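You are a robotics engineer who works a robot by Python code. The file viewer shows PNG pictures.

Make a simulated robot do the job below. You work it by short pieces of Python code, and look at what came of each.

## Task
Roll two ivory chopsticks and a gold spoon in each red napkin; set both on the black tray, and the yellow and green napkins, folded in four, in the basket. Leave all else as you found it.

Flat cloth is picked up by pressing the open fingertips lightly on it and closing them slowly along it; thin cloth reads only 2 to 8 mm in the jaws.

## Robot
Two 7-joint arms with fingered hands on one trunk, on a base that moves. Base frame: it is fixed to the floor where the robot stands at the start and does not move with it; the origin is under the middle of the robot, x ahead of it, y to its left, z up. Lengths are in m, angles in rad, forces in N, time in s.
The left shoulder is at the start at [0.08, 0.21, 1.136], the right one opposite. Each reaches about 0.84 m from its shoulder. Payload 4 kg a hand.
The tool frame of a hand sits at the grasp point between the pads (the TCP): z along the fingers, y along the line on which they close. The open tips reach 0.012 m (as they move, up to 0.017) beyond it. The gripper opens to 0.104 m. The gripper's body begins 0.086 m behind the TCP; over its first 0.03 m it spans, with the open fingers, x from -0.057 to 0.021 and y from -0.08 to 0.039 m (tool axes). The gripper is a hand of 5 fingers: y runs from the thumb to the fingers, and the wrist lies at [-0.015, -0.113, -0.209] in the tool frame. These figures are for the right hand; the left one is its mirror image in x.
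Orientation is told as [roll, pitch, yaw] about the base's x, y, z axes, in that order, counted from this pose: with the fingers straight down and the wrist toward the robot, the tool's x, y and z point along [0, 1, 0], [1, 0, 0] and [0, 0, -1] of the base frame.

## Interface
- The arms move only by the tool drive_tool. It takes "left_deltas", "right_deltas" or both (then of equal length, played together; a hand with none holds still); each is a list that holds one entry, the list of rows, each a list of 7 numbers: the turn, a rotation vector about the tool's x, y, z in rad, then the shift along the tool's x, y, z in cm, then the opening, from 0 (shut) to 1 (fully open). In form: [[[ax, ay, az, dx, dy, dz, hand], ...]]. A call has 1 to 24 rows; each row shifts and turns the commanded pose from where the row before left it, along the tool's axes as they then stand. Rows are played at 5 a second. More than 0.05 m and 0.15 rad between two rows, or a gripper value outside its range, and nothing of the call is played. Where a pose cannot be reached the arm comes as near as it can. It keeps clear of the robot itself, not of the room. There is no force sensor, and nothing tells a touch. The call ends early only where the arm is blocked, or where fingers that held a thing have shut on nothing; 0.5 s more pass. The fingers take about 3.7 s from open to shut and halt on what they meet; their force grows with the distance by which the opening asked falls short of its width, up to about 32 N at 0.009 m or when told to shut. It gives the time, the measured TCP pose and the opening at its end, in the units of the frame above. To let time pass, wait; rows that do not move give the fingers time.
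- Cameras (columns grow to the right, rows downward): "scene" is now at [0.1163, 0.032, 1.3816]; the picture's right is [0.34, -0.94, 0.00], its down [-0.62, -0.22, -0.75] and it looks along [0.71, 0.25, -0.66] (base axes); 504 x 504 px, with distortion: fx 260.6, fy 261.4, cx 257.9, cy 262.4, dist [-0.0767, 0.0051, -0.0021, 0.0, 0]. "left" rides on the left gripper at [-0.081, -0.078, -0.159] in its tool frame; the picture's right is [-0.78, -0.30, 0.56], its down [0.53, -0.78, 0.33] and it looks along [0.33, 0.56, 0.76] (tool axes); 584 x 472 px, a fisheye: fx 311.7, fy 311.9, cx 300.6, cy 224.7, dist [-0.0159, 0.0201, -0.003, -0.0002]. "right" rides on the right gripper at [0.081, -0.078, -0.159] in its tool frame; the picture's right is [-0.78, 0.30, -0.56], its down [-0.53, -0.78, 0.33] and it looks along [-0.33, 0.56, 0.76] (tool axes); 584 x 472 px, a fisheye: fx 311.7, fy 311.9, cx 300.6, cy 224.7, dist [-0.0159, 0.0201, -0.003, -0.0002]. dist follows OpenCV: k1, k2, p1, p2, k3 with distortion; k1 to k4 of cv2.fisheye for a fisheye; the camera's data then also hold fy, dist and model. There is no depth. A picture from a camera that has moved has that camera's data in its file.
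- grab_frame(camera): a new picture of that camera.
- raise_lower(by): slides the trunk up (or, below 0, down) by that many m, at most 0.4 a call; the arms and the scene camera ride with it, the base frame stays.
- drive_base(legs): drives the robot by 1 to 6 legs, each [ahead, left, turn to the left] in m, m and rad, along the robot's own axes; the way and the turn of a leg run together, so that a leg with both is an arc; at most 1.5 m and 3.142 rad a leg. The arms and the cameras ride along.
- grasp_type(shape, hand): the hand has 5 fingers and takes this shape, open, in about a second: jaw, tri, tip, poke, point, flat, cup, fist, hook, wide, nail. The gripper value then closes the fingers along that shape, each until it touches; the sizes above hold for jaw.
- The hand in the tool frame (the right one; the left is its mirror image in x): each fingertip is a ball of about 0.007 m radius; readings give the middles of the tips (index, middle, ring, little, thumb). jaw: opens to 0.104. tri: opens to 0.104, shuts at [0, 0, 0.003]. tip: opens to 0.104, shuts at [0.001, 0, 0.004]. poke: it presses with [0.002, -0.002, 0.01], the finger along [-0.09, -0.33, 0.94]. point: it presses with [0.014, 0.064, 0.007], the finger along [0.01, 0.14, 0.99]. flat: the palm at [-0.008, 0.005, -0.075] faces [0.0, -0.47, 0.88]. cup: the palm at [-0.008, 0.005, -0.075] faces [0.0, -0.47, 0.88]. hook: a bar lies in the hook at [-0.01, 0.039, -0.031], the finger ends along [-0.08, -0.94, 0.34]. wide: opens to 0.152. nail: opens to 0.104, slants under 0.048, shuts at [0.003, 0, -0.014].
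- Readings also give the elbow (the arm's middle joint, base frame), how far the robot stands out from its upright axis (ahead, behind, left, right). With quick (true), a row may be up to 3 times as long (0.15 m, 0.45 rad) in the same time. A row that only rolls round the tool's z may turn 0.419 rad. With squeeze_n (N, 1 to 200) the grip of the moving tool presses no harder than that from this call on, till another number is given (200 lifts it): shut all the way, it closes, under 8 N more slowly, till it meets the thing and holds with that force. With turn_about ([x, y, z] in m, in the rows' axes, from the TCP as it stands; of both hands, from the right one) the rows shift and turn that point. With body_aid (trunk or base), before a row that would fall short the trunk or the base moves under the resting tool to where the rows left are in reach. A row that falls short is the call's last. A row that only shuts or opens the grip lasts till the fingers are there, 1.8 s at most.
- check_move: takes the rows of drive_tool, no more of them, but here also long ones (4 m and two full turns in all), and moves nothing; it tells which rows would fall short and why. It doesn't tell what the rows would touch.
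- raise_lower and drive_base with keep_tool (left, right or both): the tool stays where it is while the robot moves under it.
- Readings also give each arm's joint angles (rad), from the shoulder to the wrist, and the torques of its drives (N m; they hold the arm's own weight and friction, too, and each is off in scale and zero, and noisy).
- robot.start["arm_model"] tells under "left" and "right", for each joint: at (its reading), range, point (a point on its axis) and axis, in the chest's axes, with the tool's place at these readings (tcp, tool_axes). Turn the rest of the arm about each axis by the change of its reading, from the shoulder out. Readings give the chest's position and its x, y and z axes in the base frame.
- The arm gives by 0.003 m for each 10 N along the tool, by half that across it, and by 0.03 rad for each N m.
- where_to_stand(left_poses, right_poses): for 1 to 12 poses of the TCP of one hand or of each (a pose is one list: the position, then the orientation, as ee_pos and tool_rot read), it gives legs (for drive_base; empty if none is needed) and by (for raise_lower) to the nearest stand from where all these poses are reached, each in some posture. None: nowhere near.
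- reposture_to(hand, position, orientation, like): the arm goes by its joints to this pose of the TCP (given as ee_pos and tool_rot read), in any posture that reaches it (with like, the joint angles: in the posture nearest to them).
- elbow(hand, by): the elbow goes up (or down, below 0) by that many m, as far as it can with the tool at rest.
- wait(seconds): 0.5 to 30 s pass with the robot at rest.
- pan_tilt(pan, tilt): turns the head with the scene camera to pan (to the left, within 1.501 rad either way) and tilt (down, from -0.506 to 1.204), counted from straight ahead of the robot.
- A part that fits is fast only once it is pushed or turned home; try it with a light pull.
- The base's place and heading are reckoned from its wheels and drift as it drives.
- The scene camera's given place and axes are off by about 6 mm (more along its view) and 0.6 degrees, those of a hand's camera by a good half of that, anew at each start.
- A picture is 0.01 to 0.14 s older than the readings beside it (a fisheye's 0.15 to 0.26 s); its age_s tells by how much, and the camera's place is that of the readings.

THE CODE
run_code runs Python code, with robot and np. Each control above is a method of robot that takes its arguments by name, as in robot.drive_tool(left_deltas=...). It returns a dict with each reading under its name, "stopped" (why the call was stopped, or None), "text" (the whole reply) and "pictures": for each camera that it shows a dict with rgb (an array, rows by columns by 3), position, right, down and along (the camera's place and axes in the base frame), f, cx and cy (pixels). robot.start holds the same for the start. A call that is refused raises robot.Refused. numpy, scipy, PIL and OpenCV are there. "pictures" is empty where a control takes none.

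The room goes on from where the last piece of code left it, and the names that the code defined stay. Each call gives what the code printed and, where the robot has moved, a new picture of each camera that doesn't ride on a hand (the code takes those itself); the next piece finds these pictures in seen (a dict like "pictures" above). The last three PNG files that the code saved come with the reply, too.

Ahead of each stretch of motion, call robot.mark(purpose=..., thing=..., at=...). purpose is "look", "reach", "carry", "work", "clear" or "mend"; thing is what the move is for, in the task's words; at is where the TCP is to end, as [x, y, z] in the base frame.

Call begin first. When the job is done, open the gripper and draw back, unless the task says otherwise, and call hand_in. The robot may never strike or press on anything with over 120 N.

Request:
begin()

```text
The code runs in /workdir/runs/start0.
clock: 0.0
left_ee_pos: [0.4135, 0.2992, 0.9982]
left_tool_rot: [0.0, 0.002, 0.0]
left_width: 0.1038
left_shape: jaw
left_fingertips: [[-0.0057, 0.0577, 0.0034], [0.0109, 0.0588, 0.0039], [0.0279, 0.0595, -0.0004], [0.0434, 0.0571, -0.0187], [-0.0001, -0.059, 0.0014]]
left_joint angles: [1.333, 1.25, -1.016, 2.147, 1.166, -1.679, 0.565]
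left_joint torques: [-0.17, 10.21, 4.28, -0.3, -0.27, 0.59, 0.13]
left_elbow: [0.129, 0.487, 1.031]
right_ee_pos: [0.5095, -0.085, 0.9668]
right_tool_rot: [-0.002, 0.002, 0.0]
right_width: 0.1038
right_shape: jaw
right_fingertips: [[0.0062, 0.0586, 0.0031], [-0.0109, 0.0594, 0.0045], [-0.0279, 0.0592, -0.0001], [-0.0426, 0.0572, -0.0183], [-0.0001, -0.0588, 0.0031]]
right_joint angles: [-0.963, 1.002, 0.829, 1.829, -0.777, -1.721, -0.302]
right_joint torques: [0.08, 9.85, -4.32, 2.06, 0.18, 0.94, 0.23]
right_elbow: [0.208, -0.0, 0.963]
trunk travel left (down, up): [-0.511, 0.329]
robot x, y, heading: [0.0012, -0.004, 0.0]
stands out: [0.59, 0.27, 0.56, 0.3]
chest position: [0.0024, 0.0016, 1.1362]
chest axes: [[1.0, 0.0, -0.0021], [0.0, 1.0, -0.0015], [0.0021, 0.0015, 1.0]]
head pan, tilt: [0.346, 0.719]
at 0 s; pictures: scene
```

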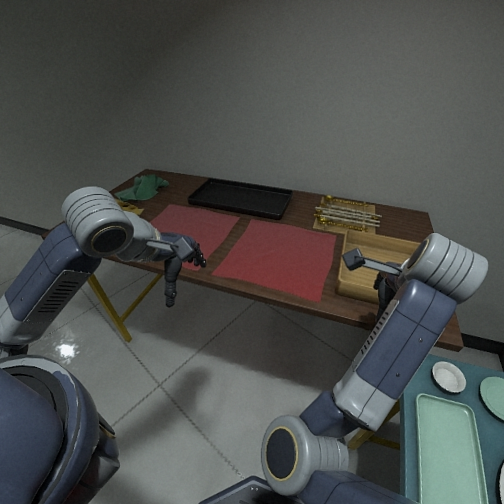

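```python
from PIL import Image
import cv2, json, os
print(robot.start.keys())
for k,v in robot.start.items():
    if k not in ('pictures','text'): print(k, v)
print({k:{kk:(vv if kk!='rgb' else vv.shape) for kk,vv in v.items()} for k,v in robot.start['pictures'].items()})
def save(name,rgb,s=1):
    im=Image.fromarray(rgb)
    if s!=1: im=im.resize((int(im.width*s),int(im.height*s)),Image.BICUBIC)
    im.save(name)
P={}
for c in ['scene','left','right']:
    r=robot.grab_frame(camera=c)
    P[c]=r['pictures'][c]
    print(c,{kk:(vv if kk!='rgb' else vv.shape) for kk,vv in P[c].items()})
    save(c+'.png',P[c]['rgb'],2)
print(r['text'])
print([m for m in dir(robot) if not m.startswith('_')])
```

```text
dict_keys(['stopped', 'text', 'clock', 'left_ee_pos', 'left_tool_rot', 'left_width', 'left_shape', 'left_fingertips', 'left_joint angles', 'left_joint torques', 'left_elbow', 'right_ee_pos', 'right_tool_rot', 'right_width', 'right_shape', 'right_fingertips', 'right_joint angles', 'right_joint torques', 'right_elbow', 'trunk travel left (down, up)', 'robot x, y, heading', 'stands out', 'chest position', 'chest axes', 'head pan, tilt', 'pictures', 'arm_model'])
stopped None
clock 0.0
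left_ee_pos [0.4135, 0.2992, 0.9982]
left_tool_rot [0.0, 0.002, 0.0]
left_width 0.1038
left_shape jaw
left_fingertips [[-0.0057, 0.0577, 0.0034], [0.0109, 0.0588, 0.0039], [0.0279, 0.0595, -0.0004], [0.0434, 0.0571, -0.0187], [-0.0001, -0.059, 0.0014]]
left_joint angles [1.333, 1.25, -1.016, 2.147, 1.166, -1.679, 0.565]
left_joint torques [-0.17, 10.21, 4.28, -0.3, -0.27, 0.59, 0.13]
left_elbow [0.129, 0.487, 1.031]
right_ee_pos [0.5095, -0.085, 0.9668]
right_tool_rot [-0.002, 0.002, 0.0]
right_width 0.1038
right_shape jaw
right_fingertips [[0.0062, 0.0586, 0.0031], [-0.0109, 0.0594, 0.0045], [-0.0279, 0.0592, -0.0001], [-0.0426, 0.0572, -0.0183], [-0.0001, -0.0588, 0.0031]]
right_joint angles [-0.963, 1.002, 0.829, 1.829, -0.777, -1.721, -0.302]
right_joint torques [0.08, 9.85, -4.32, 2.06, 0.18, 0.94, 0.23]
right_elbow [0.208, -0.0, 0.963]
trunk travel left (down, up) [-0.511, 0.329]
robot x, y, heading [0.0012, -0.004, 0.0]
stands out [0.59, 0.27, 0.56, 0.3]
chest position [0.0024, 0.0016, 1.1362]
chest axes [[1.0, 0.0, -0.0021], [0.0, 1.0, -0.0015], [0.0021, 0.0015, 1.0]]
head pan, tilt [0.346, 0.719]
arm_model {'left': {'at': [1.3343, 1.24931, -1.01578, 2.14641, 1.16571, -1.67936, 0.56549], 'range': [[-1.8675, 1.8675], [-1.15192, 2.16421], [-2.56563, 2.56563], [0.03491, 2.56563], [-2.86234, 2.86234], [-2.00713, 2.00713], [-3.00197, 3.00197]], 'point': [[0.0774, 0.2082, 0.0706], [0.0776, 0.2083, 0.0006], [0.0976, 0.2914, -0.0277], [0.1272, 0.4859, -0.1037], [0.172, 0.4196, -0.0471], [0.2951, 0.3106, 0.0737], [0.3374, 0.3108, 0.0179]], 'axis': [[-0.0021, -0.0015, 1.0], [0.9722, -0.2343, 0.0017], [-0.223, -0.9228, 0.3141], [0.4511, -0.3834, -0.8059], [-0.6035, 0.5342, -0.5919], [-0.4264, -0.8435, -0.3265], [-0.6044, -0.0028, 0.7966]], 'slides': [False, False, False, False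, False, False, False], 'tcp': [0.4093, 0.2963, -0.1352], 'tool_axes': [[-0.0005, 1.0, 0.0032], [1.0, 0.0005, 0.0033], [0.0033, 0.0032, -1.0]]}, 'right': {'at': [-0.96272, 1.00164, 0.82973, 1.82858, -0.77632, -1.72002, -0.30281], 'range': [[-1.8675, 1.8675], [-1.15192, 2.16421], [-2.56563, 2.56563], [0.03491, 2.56563], [-2.86234, 2.86234], [-2.00713, 2.00713], [-3.00197, 3.00197]], 'point': [[0.0774, -0.2118, 0.07], [0.0776, -0.2117, 0.0], [0.121, -0.1494, -0.0484], [0.2061, -0.0015, -0.1725], [0.2562, -0.0427, -0.0989], [0.3913, -0.1031, 0.0415], [0.4336, -0.103, -0.0143]], 'axis': [[0.0021, 0.0015, -1.0], [0.8207, -0.5713, 0.0009], [0.4824, 0.6922, -0.5368], [0.3283, -0.711, -0.6218], [0.6622, -0.2961, 0.6883], [-0.2377, -0.9542, -0.1818], [0.6042, 0.0013, -0.7968]], 'slides': [False, False, False, False, False, False, False], 'tcp': [0.5054, -0.0878, -0.1674], 'tool_axes': [[0.0001, 1.0, 0.0017], [1.0, -0.0001, 0.003], [0.003, 0.0017, -1.0]]}}
{'scene': {'position': array([0.1163, 0.032 , 1.3816]), 'right': array([ 3.393e-01, -9.407e-01,  6.000e-04]), 'down': array([-0.6208, -0.2244, -0.7512]), 'along': array([ 0.7068,  0.2544, -0.6601]), 'f': 260.6, 'cx': 257.9, 'cy': 262.4, 'fy': 261.4, 'dist': array([-0.0767,  0.0051, -0.0021,  0.    ,  0.    ]), 'model': 'radial', 'age_s': 0.03, 'rgb': (504, 504, 3)}, 'right': {'position': array([ 0.4314, -0.0026,  1.1254]), 'right': array([ 0.2959, -0.7762,  0.5567]), 'down': array([-0.7774, -0.5343, -0.3319]), 'along': array([ 0.5551, -0.3346, -0.7616]), 'f': 311.7, 'cx': 300.6, 'cy': 224.7, 'fy': 311.9, 'dist': array([-0.0159,  0.0201, -0.003 , -0.0002]), 'model': 'fisheye', 'age_s': 0.219, 'rgb': (472, 584, 3)}, 'left': {'position': array([0.3346, 0.2167, 1.1562]), 'right': array([-0.2961, -0.7754, -0.5577]), 'down': array([-0.7769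,  0.5352, -0.3317]), 'along': array([ 0.5556,  0.3351, -0.7609]), 'f': 311.7, 'cx': 300.6, 'cy': 224.7, 'fy': 311.9, 'dist': array([-0.0159,  0.0201, -0.003 , -0.0002]), 'model': 'fisheye', 'age_s': 0.206, 'rgb': (472, 584, 3)}}
scene {'position': array([0.1163, 0.032 , 1.3816]), 'right': array([ 3.393e-01, -9.407e-01,  6.000e-04]), 'down': array([-0.6208, -0.2244, -0.7512]), 'along': array([ 0.7068,  0.2544, -0.6601]), 'f': 260.6, 'cx': 257.9, 'cy': 262.4, 'fy': 261.4, 'dist': array([-0.0767,  0.0051, -0.0021,  0.    ,  0.    ]), 'model': 'radial', 'age_s': 0.03, 'rgb': (504, 504, 3)}
left {'position': array([0.3346, 0.2167, 1.1562]), 'right': array([-0.2961, -0.7754, -0.5577]), 'down': array([-0.7769,  0.5352, -0.3317]), 'along': array([ 0.5556,  0.3351, -0.7609]), 'f': 311.7, 'cx': 300.6, 'cy': 224.7, 'fy': 311.9, 'dist': array([-0.0159,  0.0201, -0.003 , -0.0002]), 'model': 'fisheye', 'age_s': 0.206, 'rgb': (472, 584, 3)}
right {'position': array([ 0.4314, -0.0026,  1.1254]), 'right': array([ 0.2959, -0.7762,  0.5567]), 'down': array([-0.7774, -0.5343, -0.3319]), 'along': array([ 0.5551, -0.3346, -0.7616]), 'f': 311.7, 'cx': 300.6, 'cy': 224.7, 'fy': 311.9, 'dist': array([-0.0159,  0.0201, -0.003 , -0.0002]), 'model': 'fisheye', 'age_s': 0.219, 'rgb': (472, 584, 3)}
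taken
['Refused', 'start']
at 0 s; pictures: scene.png, left.png, right.png
```

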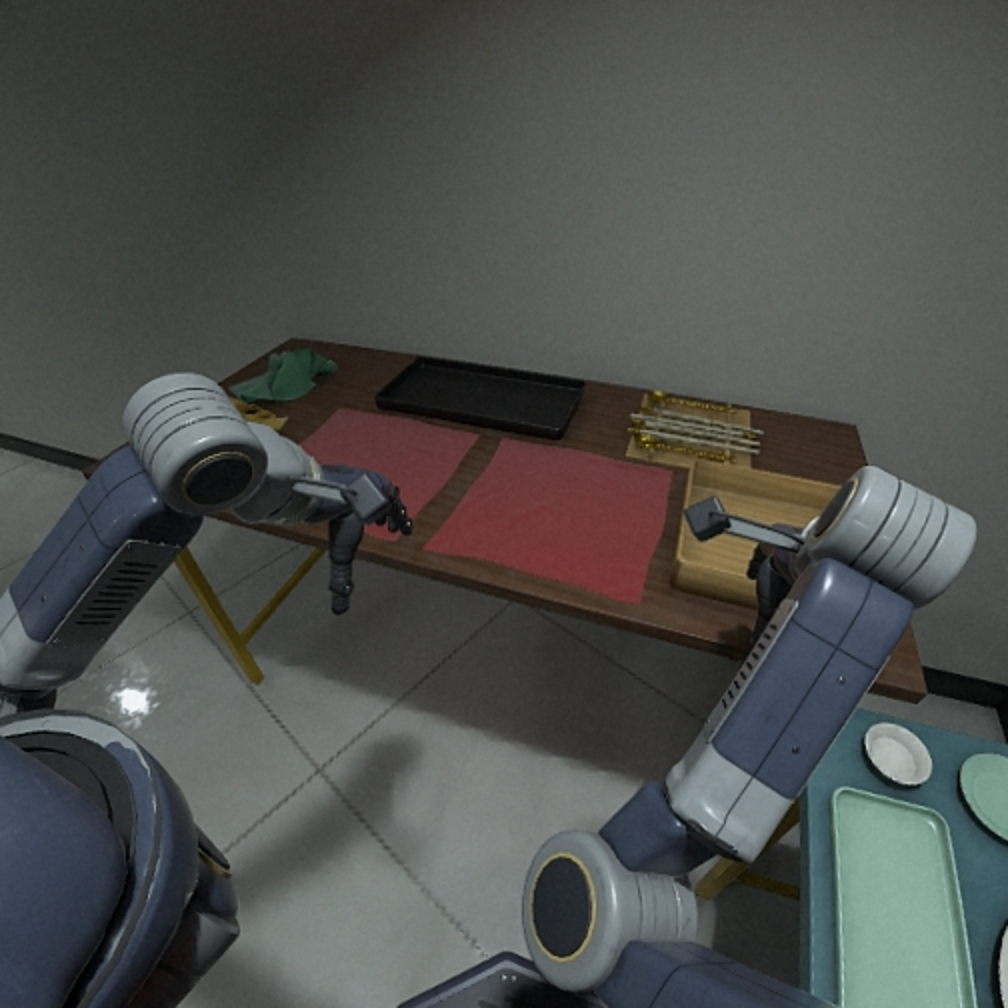

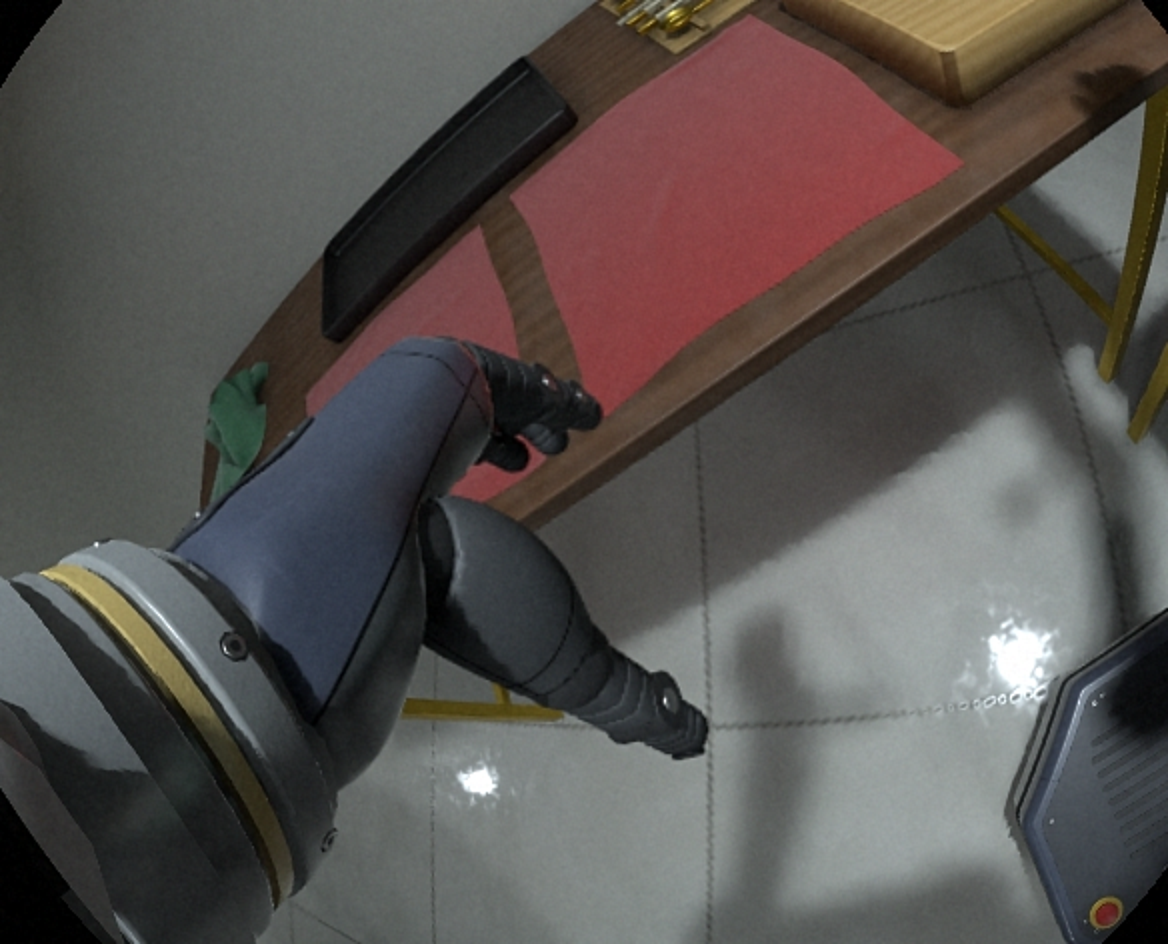

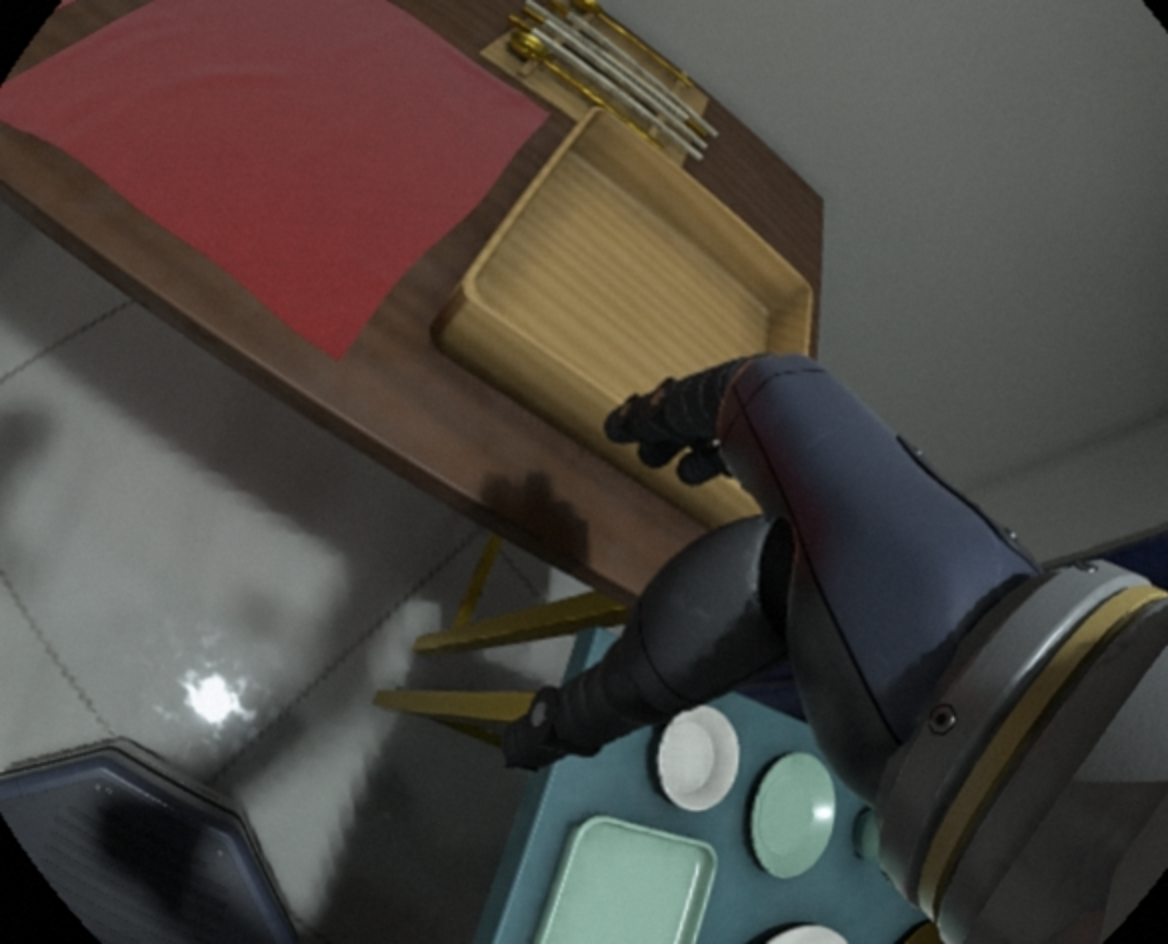

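```python
from scipy.spatial.transform import Rotation as Rot
def Kd(p):
    return np.array([[p['f'],0,p['cx']],[0,p.get('fy',p['f']),p['cy']],[0,0,1.]]), np.array(p['dist'],float)
def Rc(p): return np.array([p['right'],p['down'],p['along']],float).T
def ray(p,uv):
    K,d=Kd(p); uv=np.array(uv,float).reshape(-1,1,2)
    if p['model']=='fisheye': n=cv2.fisheye.undistortPoints(uv,K,d.reshape(4,1))
    else: n=cv2.undistortPointsIter(uv,K,d,None,None,(3,100,1e-9))
    n=n.reshape(-1,2); v=np.c_[n,np.ones(len(n))]@Rc(p).T
    return v/np.linalg.norm(v,axis=1,keepdims=True)
def proj(p,X):
    X=np.array(X,float).reshape(-1,3); c=(X-np.array(p['position']))@Rc(p)
    K,d=Kd(p)
    if p['model']=='fisheye':
        r=np.hypot(c[:,0],c[:,1]); th=np.arctan2(r,c[:,2])
        td=th*(1+d[0]*th**2+d[1]*th**4+d[2]*th**6+d[3]*th**8)
        x=c[:,0]/np.maximum(r,1e-9)*td; y=c[:,1]/np.maximum(r,1e-9)*td
        bad=th>1.5
    else:
        z=np.maximum(c[:,2],1e-3); a=c[:,0]/z;b=c[:,1]/z;r2=a*a+b*b
        k=1+d[0]*r2+d[1]*r2**2+d[4]*r2**3
        x=a*k+2*d[2]*a*b+d[3]*(r2+2*a*a); y=b*k+d[2]*(r2+2*b*b)+2*d[3]*a*b
        bad=(c[:,2]<0.01)|(r2>4)
    uv=np.c_[K[0,0]*x+K[0,2],K[1,1]*y+K[1,2]]; uv[bad]=-1000
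    return uv
def onz(p,uv,z):
    v=ray(p,uv); o=np.array(p['position']); t=(z-o[2])/v[:,2]
    return o+v*t[:,None]
def tri(obs):
    A=np.zeros((3,3));b=np.zeros(3)
    for p,uv in obs:
        v=ray(p,uv)[0];M=np.eye(3)-np.outer(v,v);A+=M;b+=M@np.array(p['position'])
    X=np.linalg.solve(A,b)
    return X,[np.round(proj(p,X)[0]-uv,1) for p,uv in obs]
def h(u,v,s=2): return np.array([(u+.5)/s-.5,(v+.5)/s-.5])
np.set_printoptions(precision=4,suppress=True,linewidth=160)
S,L,R=P['scene'],P['left'],P['right']
print(tri([(S,h(640,602)),(L,h(963,162)),(R,h(339,359))]))
print(tri([(L,h(963,162)),(R,h(339,359))]))
print(tri([(S,h(673,467)),(L,h(752,15)),(R,h(549,114))]))
print(tri([(L,h(752,15)),(R,h(549,114))]))
print(tri([(S,h(502,438)),(L,h(510,197))]))
print(tri([(S,h(479,433)),(L,h(481,226))]))
print(tri([(S,h(672,584)),(L,h(958,106)),(R,h(433,335))]))
print(tri([(S,h(855,424)),(R,h(822,198))]))
def top(p,z,x0,x1,y0,y1,res=0.001,grid=0.05,gain=1.0):
    xs=np.arange(x1,x0,-res); ys=np.arange(y1,y0,-res)
    Y,X=np.meshgrid(ys,xs); uv=proj(p,np.c_[X.ravel(),Y.ravel(),np.full(X.size,z)]).astype(np.float32)
    im=cv2.remap(p['rgb'],uv[:,0].reshape(X.shape),uv[:,1].reshape(X.shape),cv2.INTER_CUBIC)
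    im=np.clip(im.astype(float)*gain,0,255).astype(np.uint8).copy()
    if grid:
        ov=im.copy()
        for x in np.arange(np.ceil(x0/grid)*grid,x1,grid):
            r=int(round((x1-x)/res)); cv2.line(ov,(0,r),(im.shape[1],r),(255,255,255),1); cv2.putText(im,'%.2f'%x,(2,r-2),0,0.4,(0,255,255),1); cv2.putText(ov,'%.2f'%x,(2,r-2),0,0.4,(0,255,255),1)
        for y in np.arange(np.ceil(y0/grid)*grid,y1,grid):
            c=int(round((y1-y)/res)); cv2.line(ov,(c,0),(c,im.shape[0]),(255,255,255),1); cv2.putText(im,'%.2f'%y,(c+2,12),0,0.4,(0,255,255),1); cv2.putText(ov,'%.2f'%y,(c+2,12),0,0.4,(0,255,255),1)
        im=cv2.addWeighted(im,0.8,ov,0.2,0)
    return im
```

```text
(array([0.6084, 0.0309, 0.8233]), [array([-1.2,  3. ]), array([ 0.5, -3.1]), array([ 1.7, -5.1])])
(array([0.6091, 0.0307, 0.8144]), [array([1.1, 0.9]), array([ 0.5, -1.7])])
(array([0.949 , 0.0265, 0.8171]), [array([-0.9,  4.3]), array([-2.6, -1.7]), array([ 4.1, -3.4])])
(array([0.9332, 0.0278, 0.8171]), [array([0.5, 0.5]), array([ 0.5, -0.7])])
(array([0.9914, 0.3767, 0.7918]), [array([0.6, 1.3]), array([-2.4, -0.6])])
(array([1.0041, 0.4337, 0.7826]), [array([0.9, 1.8]), array([-3.2, -0.7])])
(array([ 0.6576, -0.007 ,  0.8224]), [array([-1.2,  3. ]), array([-0.5, -3.1]), array([ 2. , -3.7])])
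(array([ 1.4313, -0.3887,  0.7444]), [array([0.7, 1.1]), array([-0.1, -1.7])])
at 0 s; pictures: none, as the robot has not moved
```

```python
ZT=0.815
Image.fromarray(top(S,ZT,0.4,1.4,-0.6,1.4,0.0016,0.1,1.5)).save('a.png')
Image.fromarray(top(L,ZT,0.4,1.4,-0.6,1.4,0.0016,0.1,1.3)).save('b.png')
def crop(p,u0,v0,u1,v1,s,name,gain=1.0):
    im=Image.fromarray(np.clip(p['rgb'][v0:v1,u0:u1].astype(float)*gain,0,255).astype(np.uint8)).resize(((u1-u0)*s,(v1-v0)*s),Image.BICUBIC); im.save(name)
crop(S,300,185,400,245,10,'c.png',1.4)
```

```text
at 0 s; pictures: a.png, b.png, c.png
```

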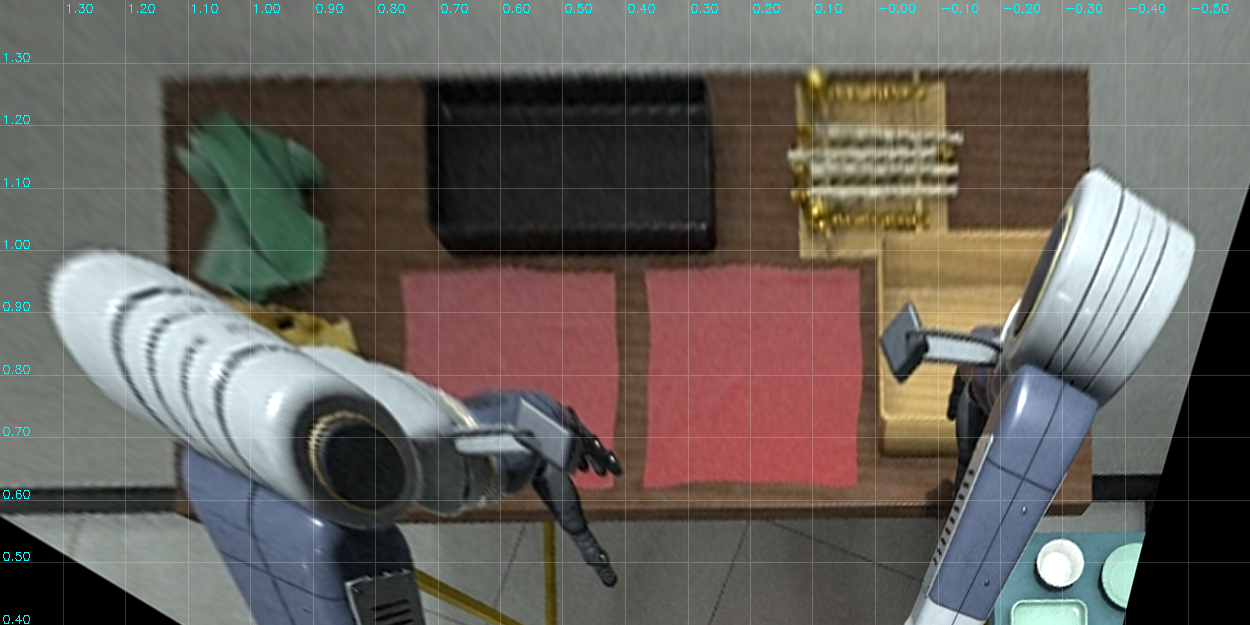

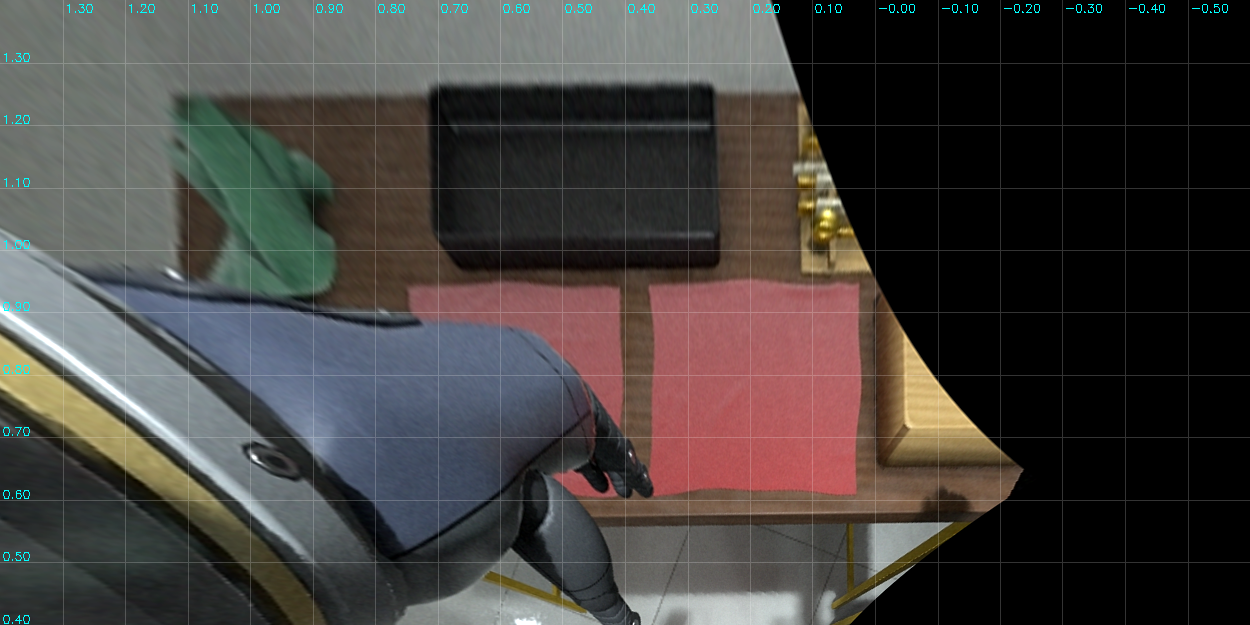

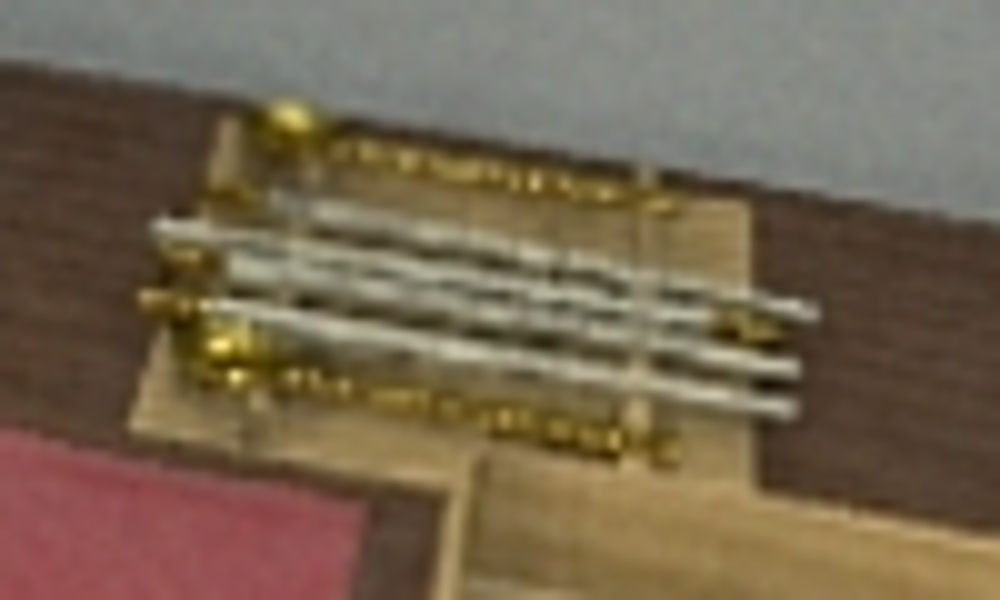

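```python
Image.fromarray(top(S,0,-0.2,1.6,-1.0,1.6,0.0025,0.1,1.5)).save('a.png')
Image.fromarray(top(L,0,-0.2,1.6,-1.0,1.6,0.0025,0.1,1.3)).save('b.png')
Image.fromarray(top(R,0,-0.2,1.6,-1.0,1.6,0.0025,0.1,1.3)).save('c.png')
print('bowl',tri([(S,h(898,752)),(R,h(697,757))]))
print('tray corner',tri([(S,h(836,792)),(R,h(590,820))]))
print('base corner',tri([(L,h(1063,680)),(R,h(122,740))]))
print('base corner2',tri([(S,h(505,955)),(R,h(122,740))]))
print('leg',tri([(S,h(257,682)),(L,h(560,715))]))
```

```text
bowl (array([ 0.5045, -0.2981,  0.8017]), [array([-2.2,  1.3]), array([ 4.1, -0.9])])
tray corner (array([ 0.4393, -0.228 ,  0.7971]), [array([-0.7,  0.2]), array([ 1.3, -0.1])])
base corner (array([0.2532, 0.099 , 0.0878]), [array([0. , 0.1]), array([ 0., -0.])])
base corner2 (array([0.2622, 0.1007, 0.1364]), [array([1.5, 0.9]), array([-1.8, -1.4])])
leg (array([0.605 , 0.9848, 0.1027]), [array([0.3, 0.2]), array([-0.4,  0.2])])
at 0 s; pictures: a.png, b.png, c.png
```

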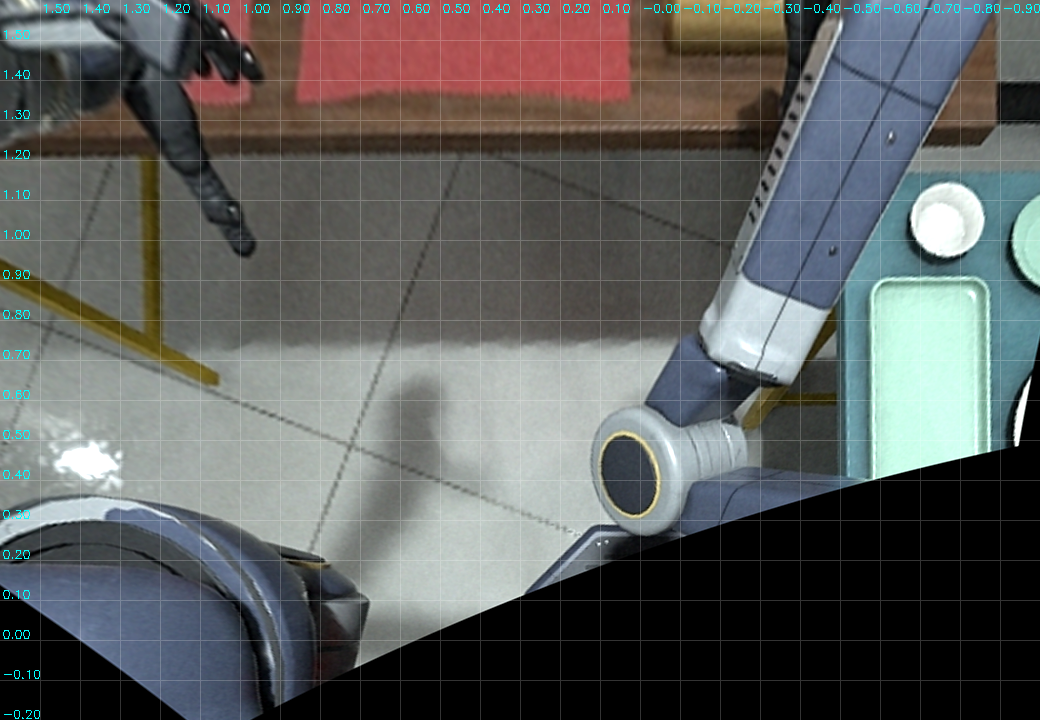

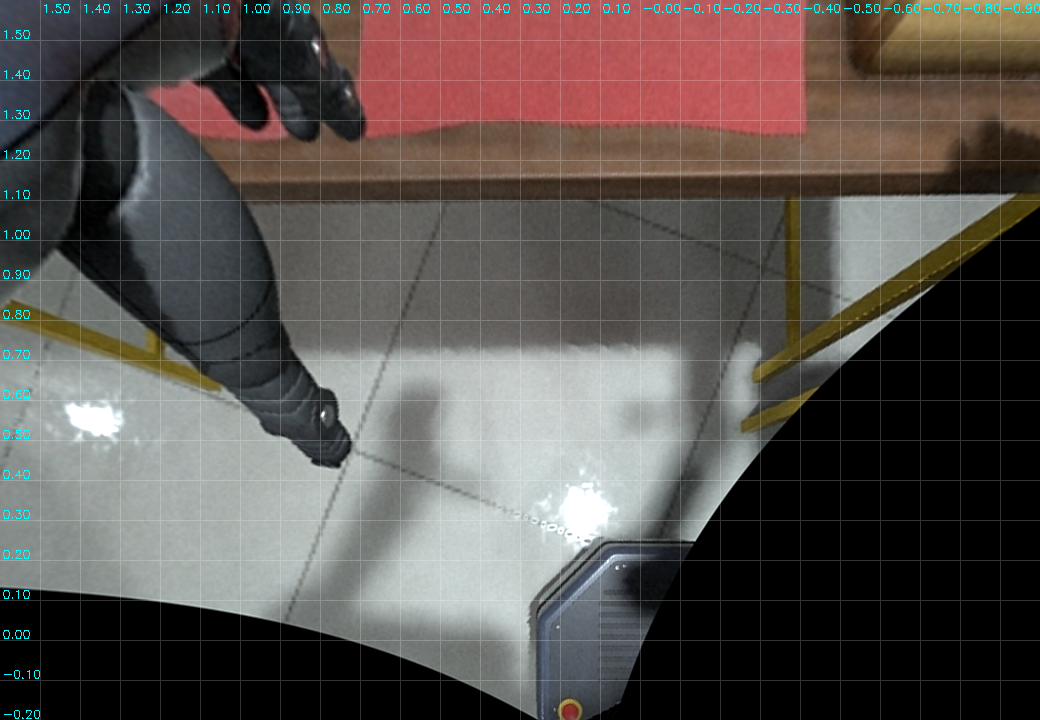

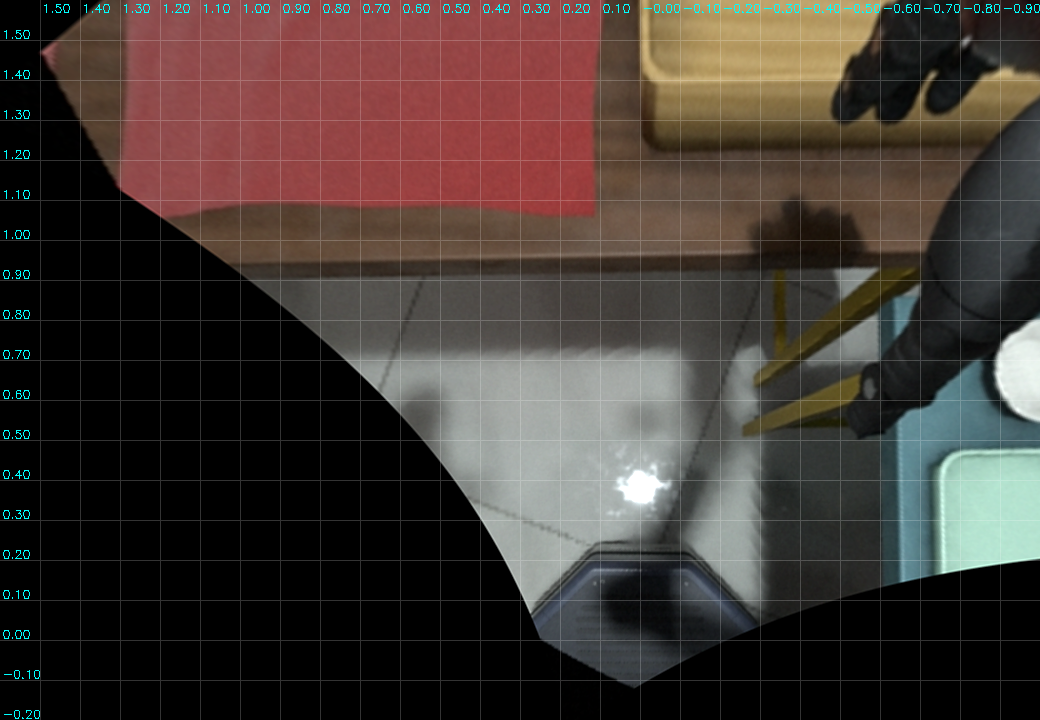

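```python
import time
AM=robot.start['arm_model']
R0=np.array([[0,1,0],[1,0,0],[0,0,-1.]]).T
def rpy2R(rpy): return Rot.from_euler('xyz',rpy).as_matrix()@R0
def R2rpy(Rm): return Rot.from_matrix(Rm@R0.T).as_euler('xyz')
def fk(hand,q,full=False):
    m=AM[hand]; Rm=np.eye(3); t=np.zeros(3); pts=[]; axs=[]
    for i in range(7):
        a=np.array(m['axis'][i]); p=np.array(m['point'][i])
        pts.append(Rm@p+t); axs.append(Rm@a)
        Ri=Rot.from_rotvec(a/np.linalg.norm(a)*(q[i]-m['at'][i])).as_matrix()
        t=t+Rm@(p-Ri@p); Rm=Rm@Ri
    tcp=Rm@np.array(m['tcp'])+t; TA=Rm@np.array(m['tool_axes']).T
    return (tcp,TA,np.array(pts),np.array(axs)) if full else (tcp,TA)
def ik(hand,pos,Rm,q0,it=100):
    q=np.array(q0,float); rg=np.array(AM[hand]['range'])
    for k in range(it):
        p,T,pts,axs=fk(hand,q,True)
        e=np.r_[pos-p,0.3*Rot.from_matrix(Rm@T.T).as_rotvec()]
        if np.linalg.norm(e)<2e-4: break
        J=np.r_[np.cross(axs,p-pts).T,0.3*axs.T]
        dq=J.T@np.linalg.solve(J@J.T+1e-3*np.eye(6),e)
        q=np.clip(q+dq*min(1,0.3/np.abs(dq).max()),rg[:,0]+0.03,rg[:,1]-0.03)
    return q,np.linalg.norm(e),pts[3]
for hd in ['left','right']:
    p,T,pts,axs=fk(hd,np.zeros(7),True); print(hd,p,'\n',T,'\n',pts,'\n',axs)
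st=robot.start
for pit in [0,-0.3,-0.5]:
    print(pit,robot.where_to_stand(right_poses=[[1.2,0.0,0.84,0,pit,0],[0.66,0.2,0.83,0,pit,0]])['text'])
```

```text
left [ 0.0441  0.1944 -0.8349] 
 [[ 0.0001  0.8    -0.6001]
 [ 1.      0.0007  0.0012]
 [ 0.0014 -0.6001 -0.8   ]] 
 [[ 0.0774  0.2082  0.0706]
 [ 0.0776  0.2083  0.0006]
 [ 0.0777  0.2085 -0.0894]
 [ 0.0582  0.2087 -0.2994]
 [ 0.0784  0.2088 -0.3954]
 [ 0.0788  0.2091 -0.5994]
 [ 0.079   0.2092 -0.6694]] 
 [[-0.0021 -0.0015  1.    ]
 [ 0.     -1.     -0.0015]
 [-0.0021 -0.0014  1.    ]
 [ 0.0001 -1.     -0.0014]
 [-0.0021 -0.0013  1.    ]
 [-0.     -1.     -0.0013]
 [-0.0022 -0.0013  0.9999]]
right [ 0.0441 -0.1954 -0.8356] 
 [[-0.0001  0.8    -0.6001]
 [ 1.      0.001   0.0012]
 [ 0.0016 -0.6001 -0.8   ]] 
 [[ 0.0774 -0.2118  0.07  ]
 [ 0.0776 -0.2117 -0.    ]
 [ 0.0777 -0.2116 -0.09  ]
 [ 0.0582 -0.2112 -0.3001]
 [ 0.0784 -0.2111 -0.3961]
 [ 0.0789 -0.2107 -0.6001]
 [ 0.079  -0.2106 -0.6701]] 
 [[ 0.0021  0.0015 -1.    ]
 [-0.     -1.     -0.0015]
 [ 0.0022  0.0015 -1.    ]
 [ 0.     -1.     -0.0015]
 [ 0.0023  0.0016 -1.    ]
 [ 0.0001 -1.     -0.0016]
 [ 0.0022  0.0016 -1.    ]]
0 legs: [[0.525, 0.15, 0.0]]
by: 0.0
-0.3 legs: [[0.45, 0.075, 0.0], [0.0, 0.0, 0.262]]
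by: 0.0
-0.5 legs: [[0.45, 0.15, 0.0]]
by: -0.1
at 0 s; pictures: scene
```

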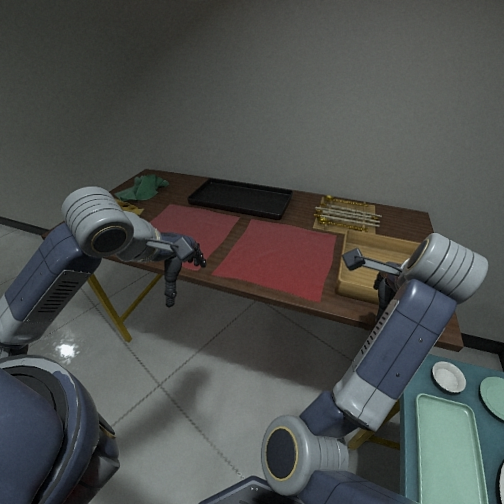

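```python
LOG=[]
def upd(r):
    global st
    if 'left_ee_pos' in r: st=r; LOG.append({k:v for k,v in r.items() if k not in('pictures','text')})
    if r.get('stopped'): print('STOPPED',r['stopped'])
    return r
def brief():
    for hd in ['left','right']:
        print(hd,st[hd+'_ee_pos'],st[hd+'_tool_rot'],'w',st[hd+'_width'],'q',st[hd+'_joint angles'],'elb',st[hd+'_elbow'])
    print('base',st['robot x, y, heading'],'chest',st['chest position'],'t',st['clock'])
def snap(c):
    r=robot.grab_frame(camera=c); P[c]=r['pictures'][c]; return P[c]
robot.mark(purpose='reach',thing='red napkin and the cutlery',at=[0.77,0.115,0.967])
r=upd(robot.pan_tilt(pan=0.0,tilt=1.0))
r=upd(robot.drive_base(legs=[[0.26,0.205,0]]))
print(r['text'])
for c in ['scene','left','right']: save(c+'.png',snap(c)['rgb'],2)
```

```text
clock: 3.8
left_ee_pos: [0.6673, 0.5081, 0.9976]
left_tool_rot: [-0.002, 0.003, 0.003]
left_width: 0.1038
left_shape: jaw
left_fingertips: [[-0.0057, 0.0577, 0.0034], [0.0109, 0.0588, 0.0039], [0.0279, 0.0595, -0.0004], [0.0434, 0.0571, -0.0187], [-0.0001, -0.059, 0.0014]]
left_joint angles: [1.335, 1.248, -1.016, 2.145, 1.166, -1.681, 0.565]
left_joint torques: [-0.02, 10.45, 4.66, 0.07, -0.15, 0.52, 0.18]
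left_elbow: [0.382, 0.695, 1.031]
right_ee_pos: [0.7646, 0.1246, 0.9665]
right_tool_rot: [-0.004, 0.003, 0.003]
right_width: 0.1038
right_shape: jaw
right_fingertips: [[0.0062, 0.0586, 0.0031], [-0.0109, 0.0594, 0.0045], [-0.0279, 0.0592, -0.0001], [-0.0426, 0.0572, -0.0183], [-0.0001, -0.0588, 0.0031]]
right_joint angles: [-0.963, 1.002, 0.829, 1.827, -0.778, -1.721, -0.302]
right_joint torques: [0.0, 10.11, -4.28, 2.36, 0.18, 0.83, 0.19]
right_elbow: [0.463, 0.208, 0.963]
trunk travel left (down, up): [-0.511, 0.329]
robot x, y, heading: [0.2574, 0.2098, 0.004]
stands out: [0.59, 0.27, 0.56, 0.3]
chest position: [0.2574, 0.2092, 1.1362]
chest axes: [[1.0, 0.0035, -0.0026], [-0.0035, 1.0, -0.0019], [0.0026, 0.0019, 1.0]]
head pan, tilt: [0.002, 0.998]
at 4 s; pictures: scene, scene.png, left.png, right.png
```

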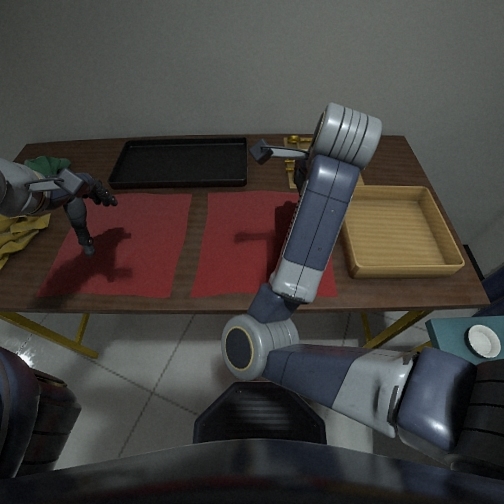

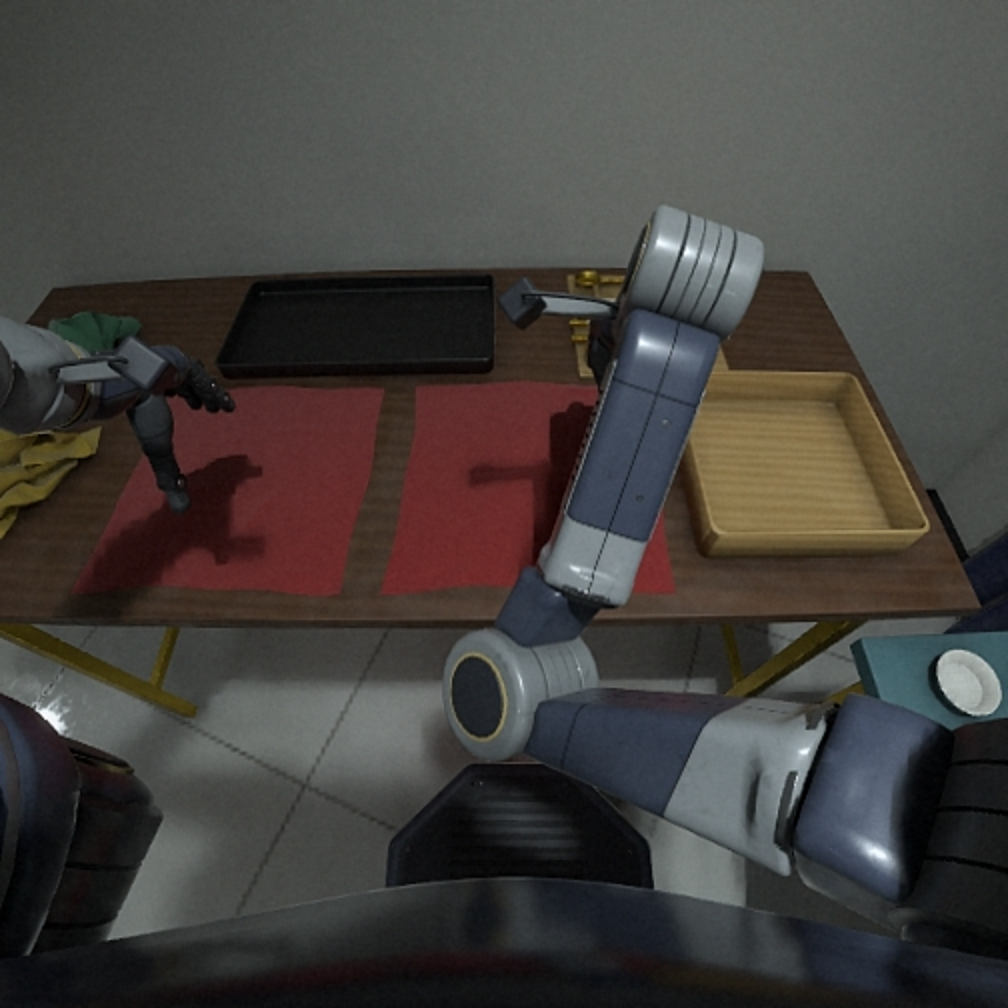

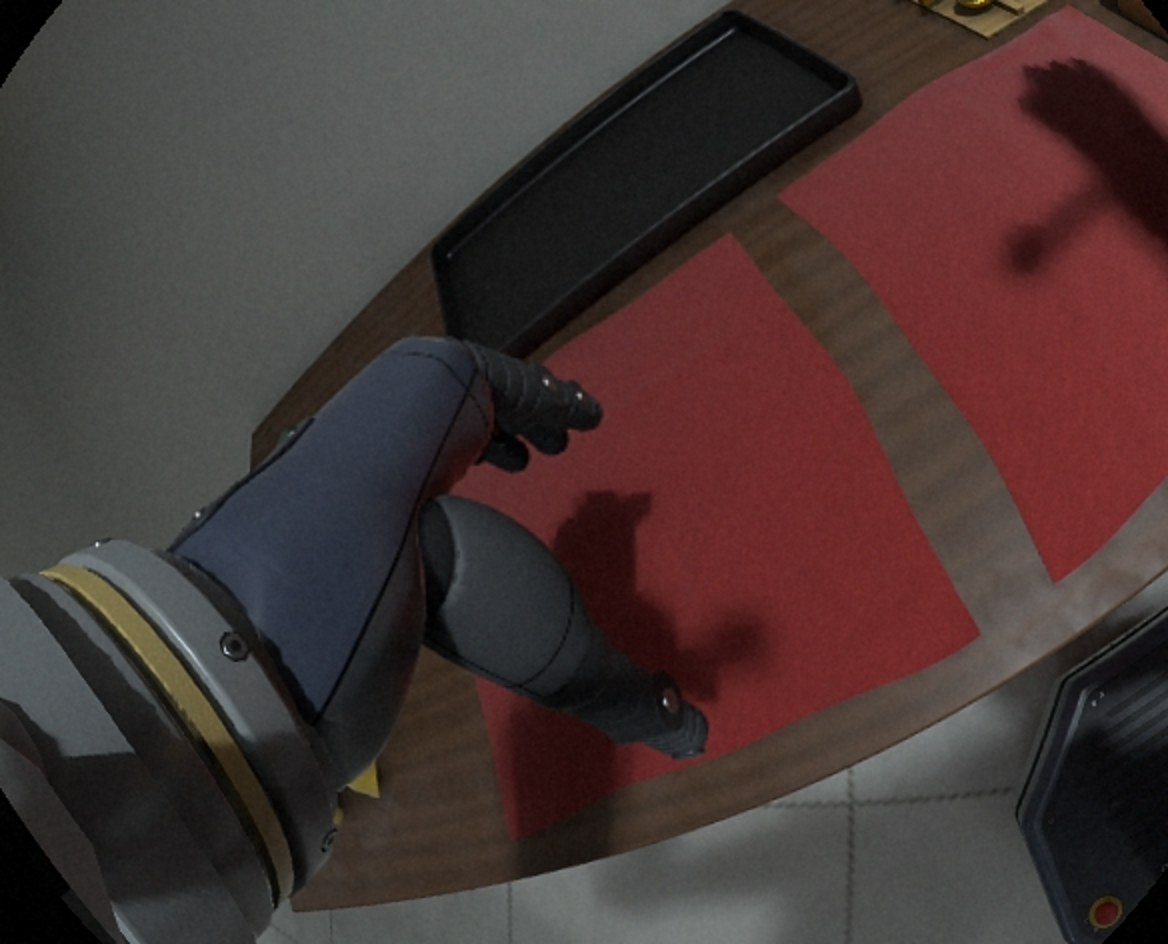

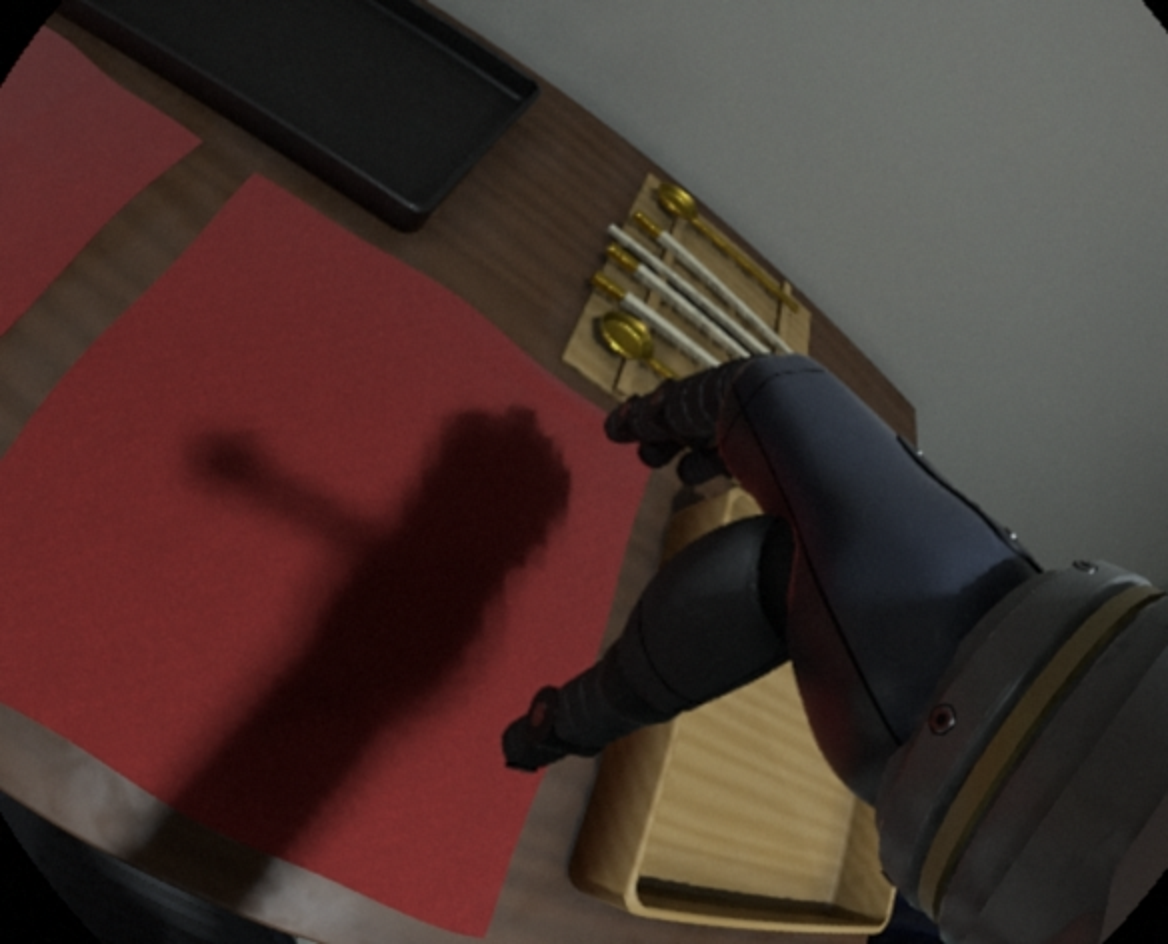

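```python
S2,L2,R2=P['scene'],P['left'],P['right']
print('napA far-left',tri([(L2,h(778,197)),(R2,h(254,174))]))
print('napB far-right',tri([(L2,h(733,234)),(R2,h(203,141))]))
print('napB near-right',tri([(L2,h(980,634)),(S2,h(340,595))]))
print('napA near-left',tri([(L2,h(1056,583)),(S2,h(382,593))]))
print('napA near-right',tri([(R2,h(485,937)),(S2,h(676,592))]))
print('rack corner',tri([(L2,h(989,37)),(R2,h(563,358))]))
print('chop1 gold end',tri([(R,h(512,20)),(R2,h(594,279))]))
Image.fromarray(top(S2,ZT,0.45,1.35,-0.5,1.3,0.0015,0.1,1.6)).save('a.png')
Image.fromarray(top(R2,ZT+0.02,0.9,1.3,-0.2,0.3,0.0005,0.05,1.6)).save('b.png')
crop(R2,270,70,430,210,7,'c.png',1.5)
def chest(base,z=1.136): return np.array([base[0],base[1],z])
for b in [(0.40,0.33),(0.40,0.3)]:
  for pos,pit in [((1.2,0,0.84),-0.4),((1.2,0,0.84),-0.3),((1.1,0,0.84),0),((1.02,0,0.84),0),((0.88,0.2,0.83),0),((0.88,0.58,0.83),0),((0.88,0.58,0.83),-0.3)]:
    q,e,el=ik('right',np.array(pos)-chest(b),rpy2R([0,pit,0]),[0.3,1.1,-0.5,1.2,0.5,-1.2,0.2])
    print(b,pos,pit,np.round(q,2),round(e,4),el+chest(b))
```

```text
napA far-left (array([0.9383, 0.3641, 0.8127]), [array([0.9, 0.8]), array([ 0.5, -1.3])])
napB far-right (array([0.9364, 0.4105, 0.8114]), [array([0.2, 0.3]), array([ 0.2, -0.4])])
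napB near-right (array([0.6082, 0.4133, 0.82  ]), [array([ 0.8, -2.5]), array([-1. ,  0.8])])
napA near-left (array([0.6101, 0.3655, 0.8206]), [array([ 0.7, -3.6]), array([-1.2,  1.2])])
napA near-right (array([0.6129, 0.0328, 0.8233]), [array([4.1, 0.3]), array([-1.7,  0.8])])
rack corner (array([0.955 , 0.1226, 0.8183]), [array([0.4, 0.4]), array([ 0.3, -0.7])])
chop1 gold end (array([1.036 , 0.1278, 0.8193]), [array([-0.6,  0.2]), array([ 0.8, -0.2])])
(0.4, 0.33) (1.2, 0, 0.84) -0.4 [ 0.36  1.09 -0.48  0.5   0.67 -0.51 -0.29] 0.0001 [0.7152 0.0186 0.9809]
(0.4, 0.33) (1.2, 0, 0.84) -0.3 [ 0.32  1.18 -0.46  0.37  0.66 -0.59 -0.29] 0.0002 [0.7315 0.0245 1.0049]
(0.4, 0.33) (1.1, 0, 0.84) 0 [ 0.47  1.04 -0.54  0.83  0.52 -1.13 -0.08] 0.0001 [ 0.6967 -0.0035  0.9698]
(0.4, 0.33) (1.02, 0, 0.84) 0 [ 0.63  0.81 -0.57  1.28  0.46 -1.32 -0.04] 0.0 [ 0.6368 -0.0114  0.9163]
(0.4, 0.33) (0.88, 0.2, 0.83) 0 [ 0.45  0.4  -0.82  1.92  0.04 -1.59  0.43] 0.0 [0.5651 0.0601 0.8542]
(0.4, 0.33) (0.88, 0.58, 0.83) 0 [-0.73  1.09 -0.75  0.77  0.05 -1.47  1.22] 0.0001 [0.6801 0.282  0.9855]
(0.4, 0.33) (0.88, 0.58, 0.83) -0.3 [-0.75  0.96 -0.82  0.9  -0.28 -1.46  1.38] 0.0001 [0.6622 0.2711 0.9542]
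(0.4, 0.3) (1.2, 0, 0.84) -0.4 [ 0.33  1.06 -0.51  0.56  0.56 -0.52 -0.14] 0.0001 [ 0.7139 -0.0025  0.9736]
(0.4, 0.3) (1.2, 0, 0.84) -0.3 [ 0.29  1.14 -0.49  0.45  0.57 -0.6  -0.15] 0.0001 [0.7297 0.0028 0.9961]
(0.4, 0.3) (1.1, 0, 0.84) 0 [ 0.43  1.02 -0.56  0.88  0.48 -1.15 -0.  ] 0.0 [ 0.698  -0.0238  0.9648]
(0.4, 0.3) (1.02, 0, 0.84) 0 [ 0.59  0.79 -0.59  1.32  0.42 -1.34  0.03] 0.0002 [ 0.639  -0.0324  0.9128]
(0.4, 0.3) (0.88, 0.2, 0.83) 0 [ 0.36  0.43 -0.84  1.89  0.01 -1.61  0.53] 0.0 [0.5795 0.0345 0.8582]
(0.4, 0.3) (0.88, 0.58, 0.83) 0 [-0.84  1.18 -0.73  0.56  0.06 -1.39  1.24] 0.0001 [0.67   0.2817 1.0095]
(0.4, 0.3) (0.88, 0.58, 0.83) -0.3 [-0.85  1.05 -0.81  0.71 -0.25 -1.4   1.42] 0.0 [0.6551 0.2701 0.9751]
at 4 s; pictures: a.png, b.png, c.png
```

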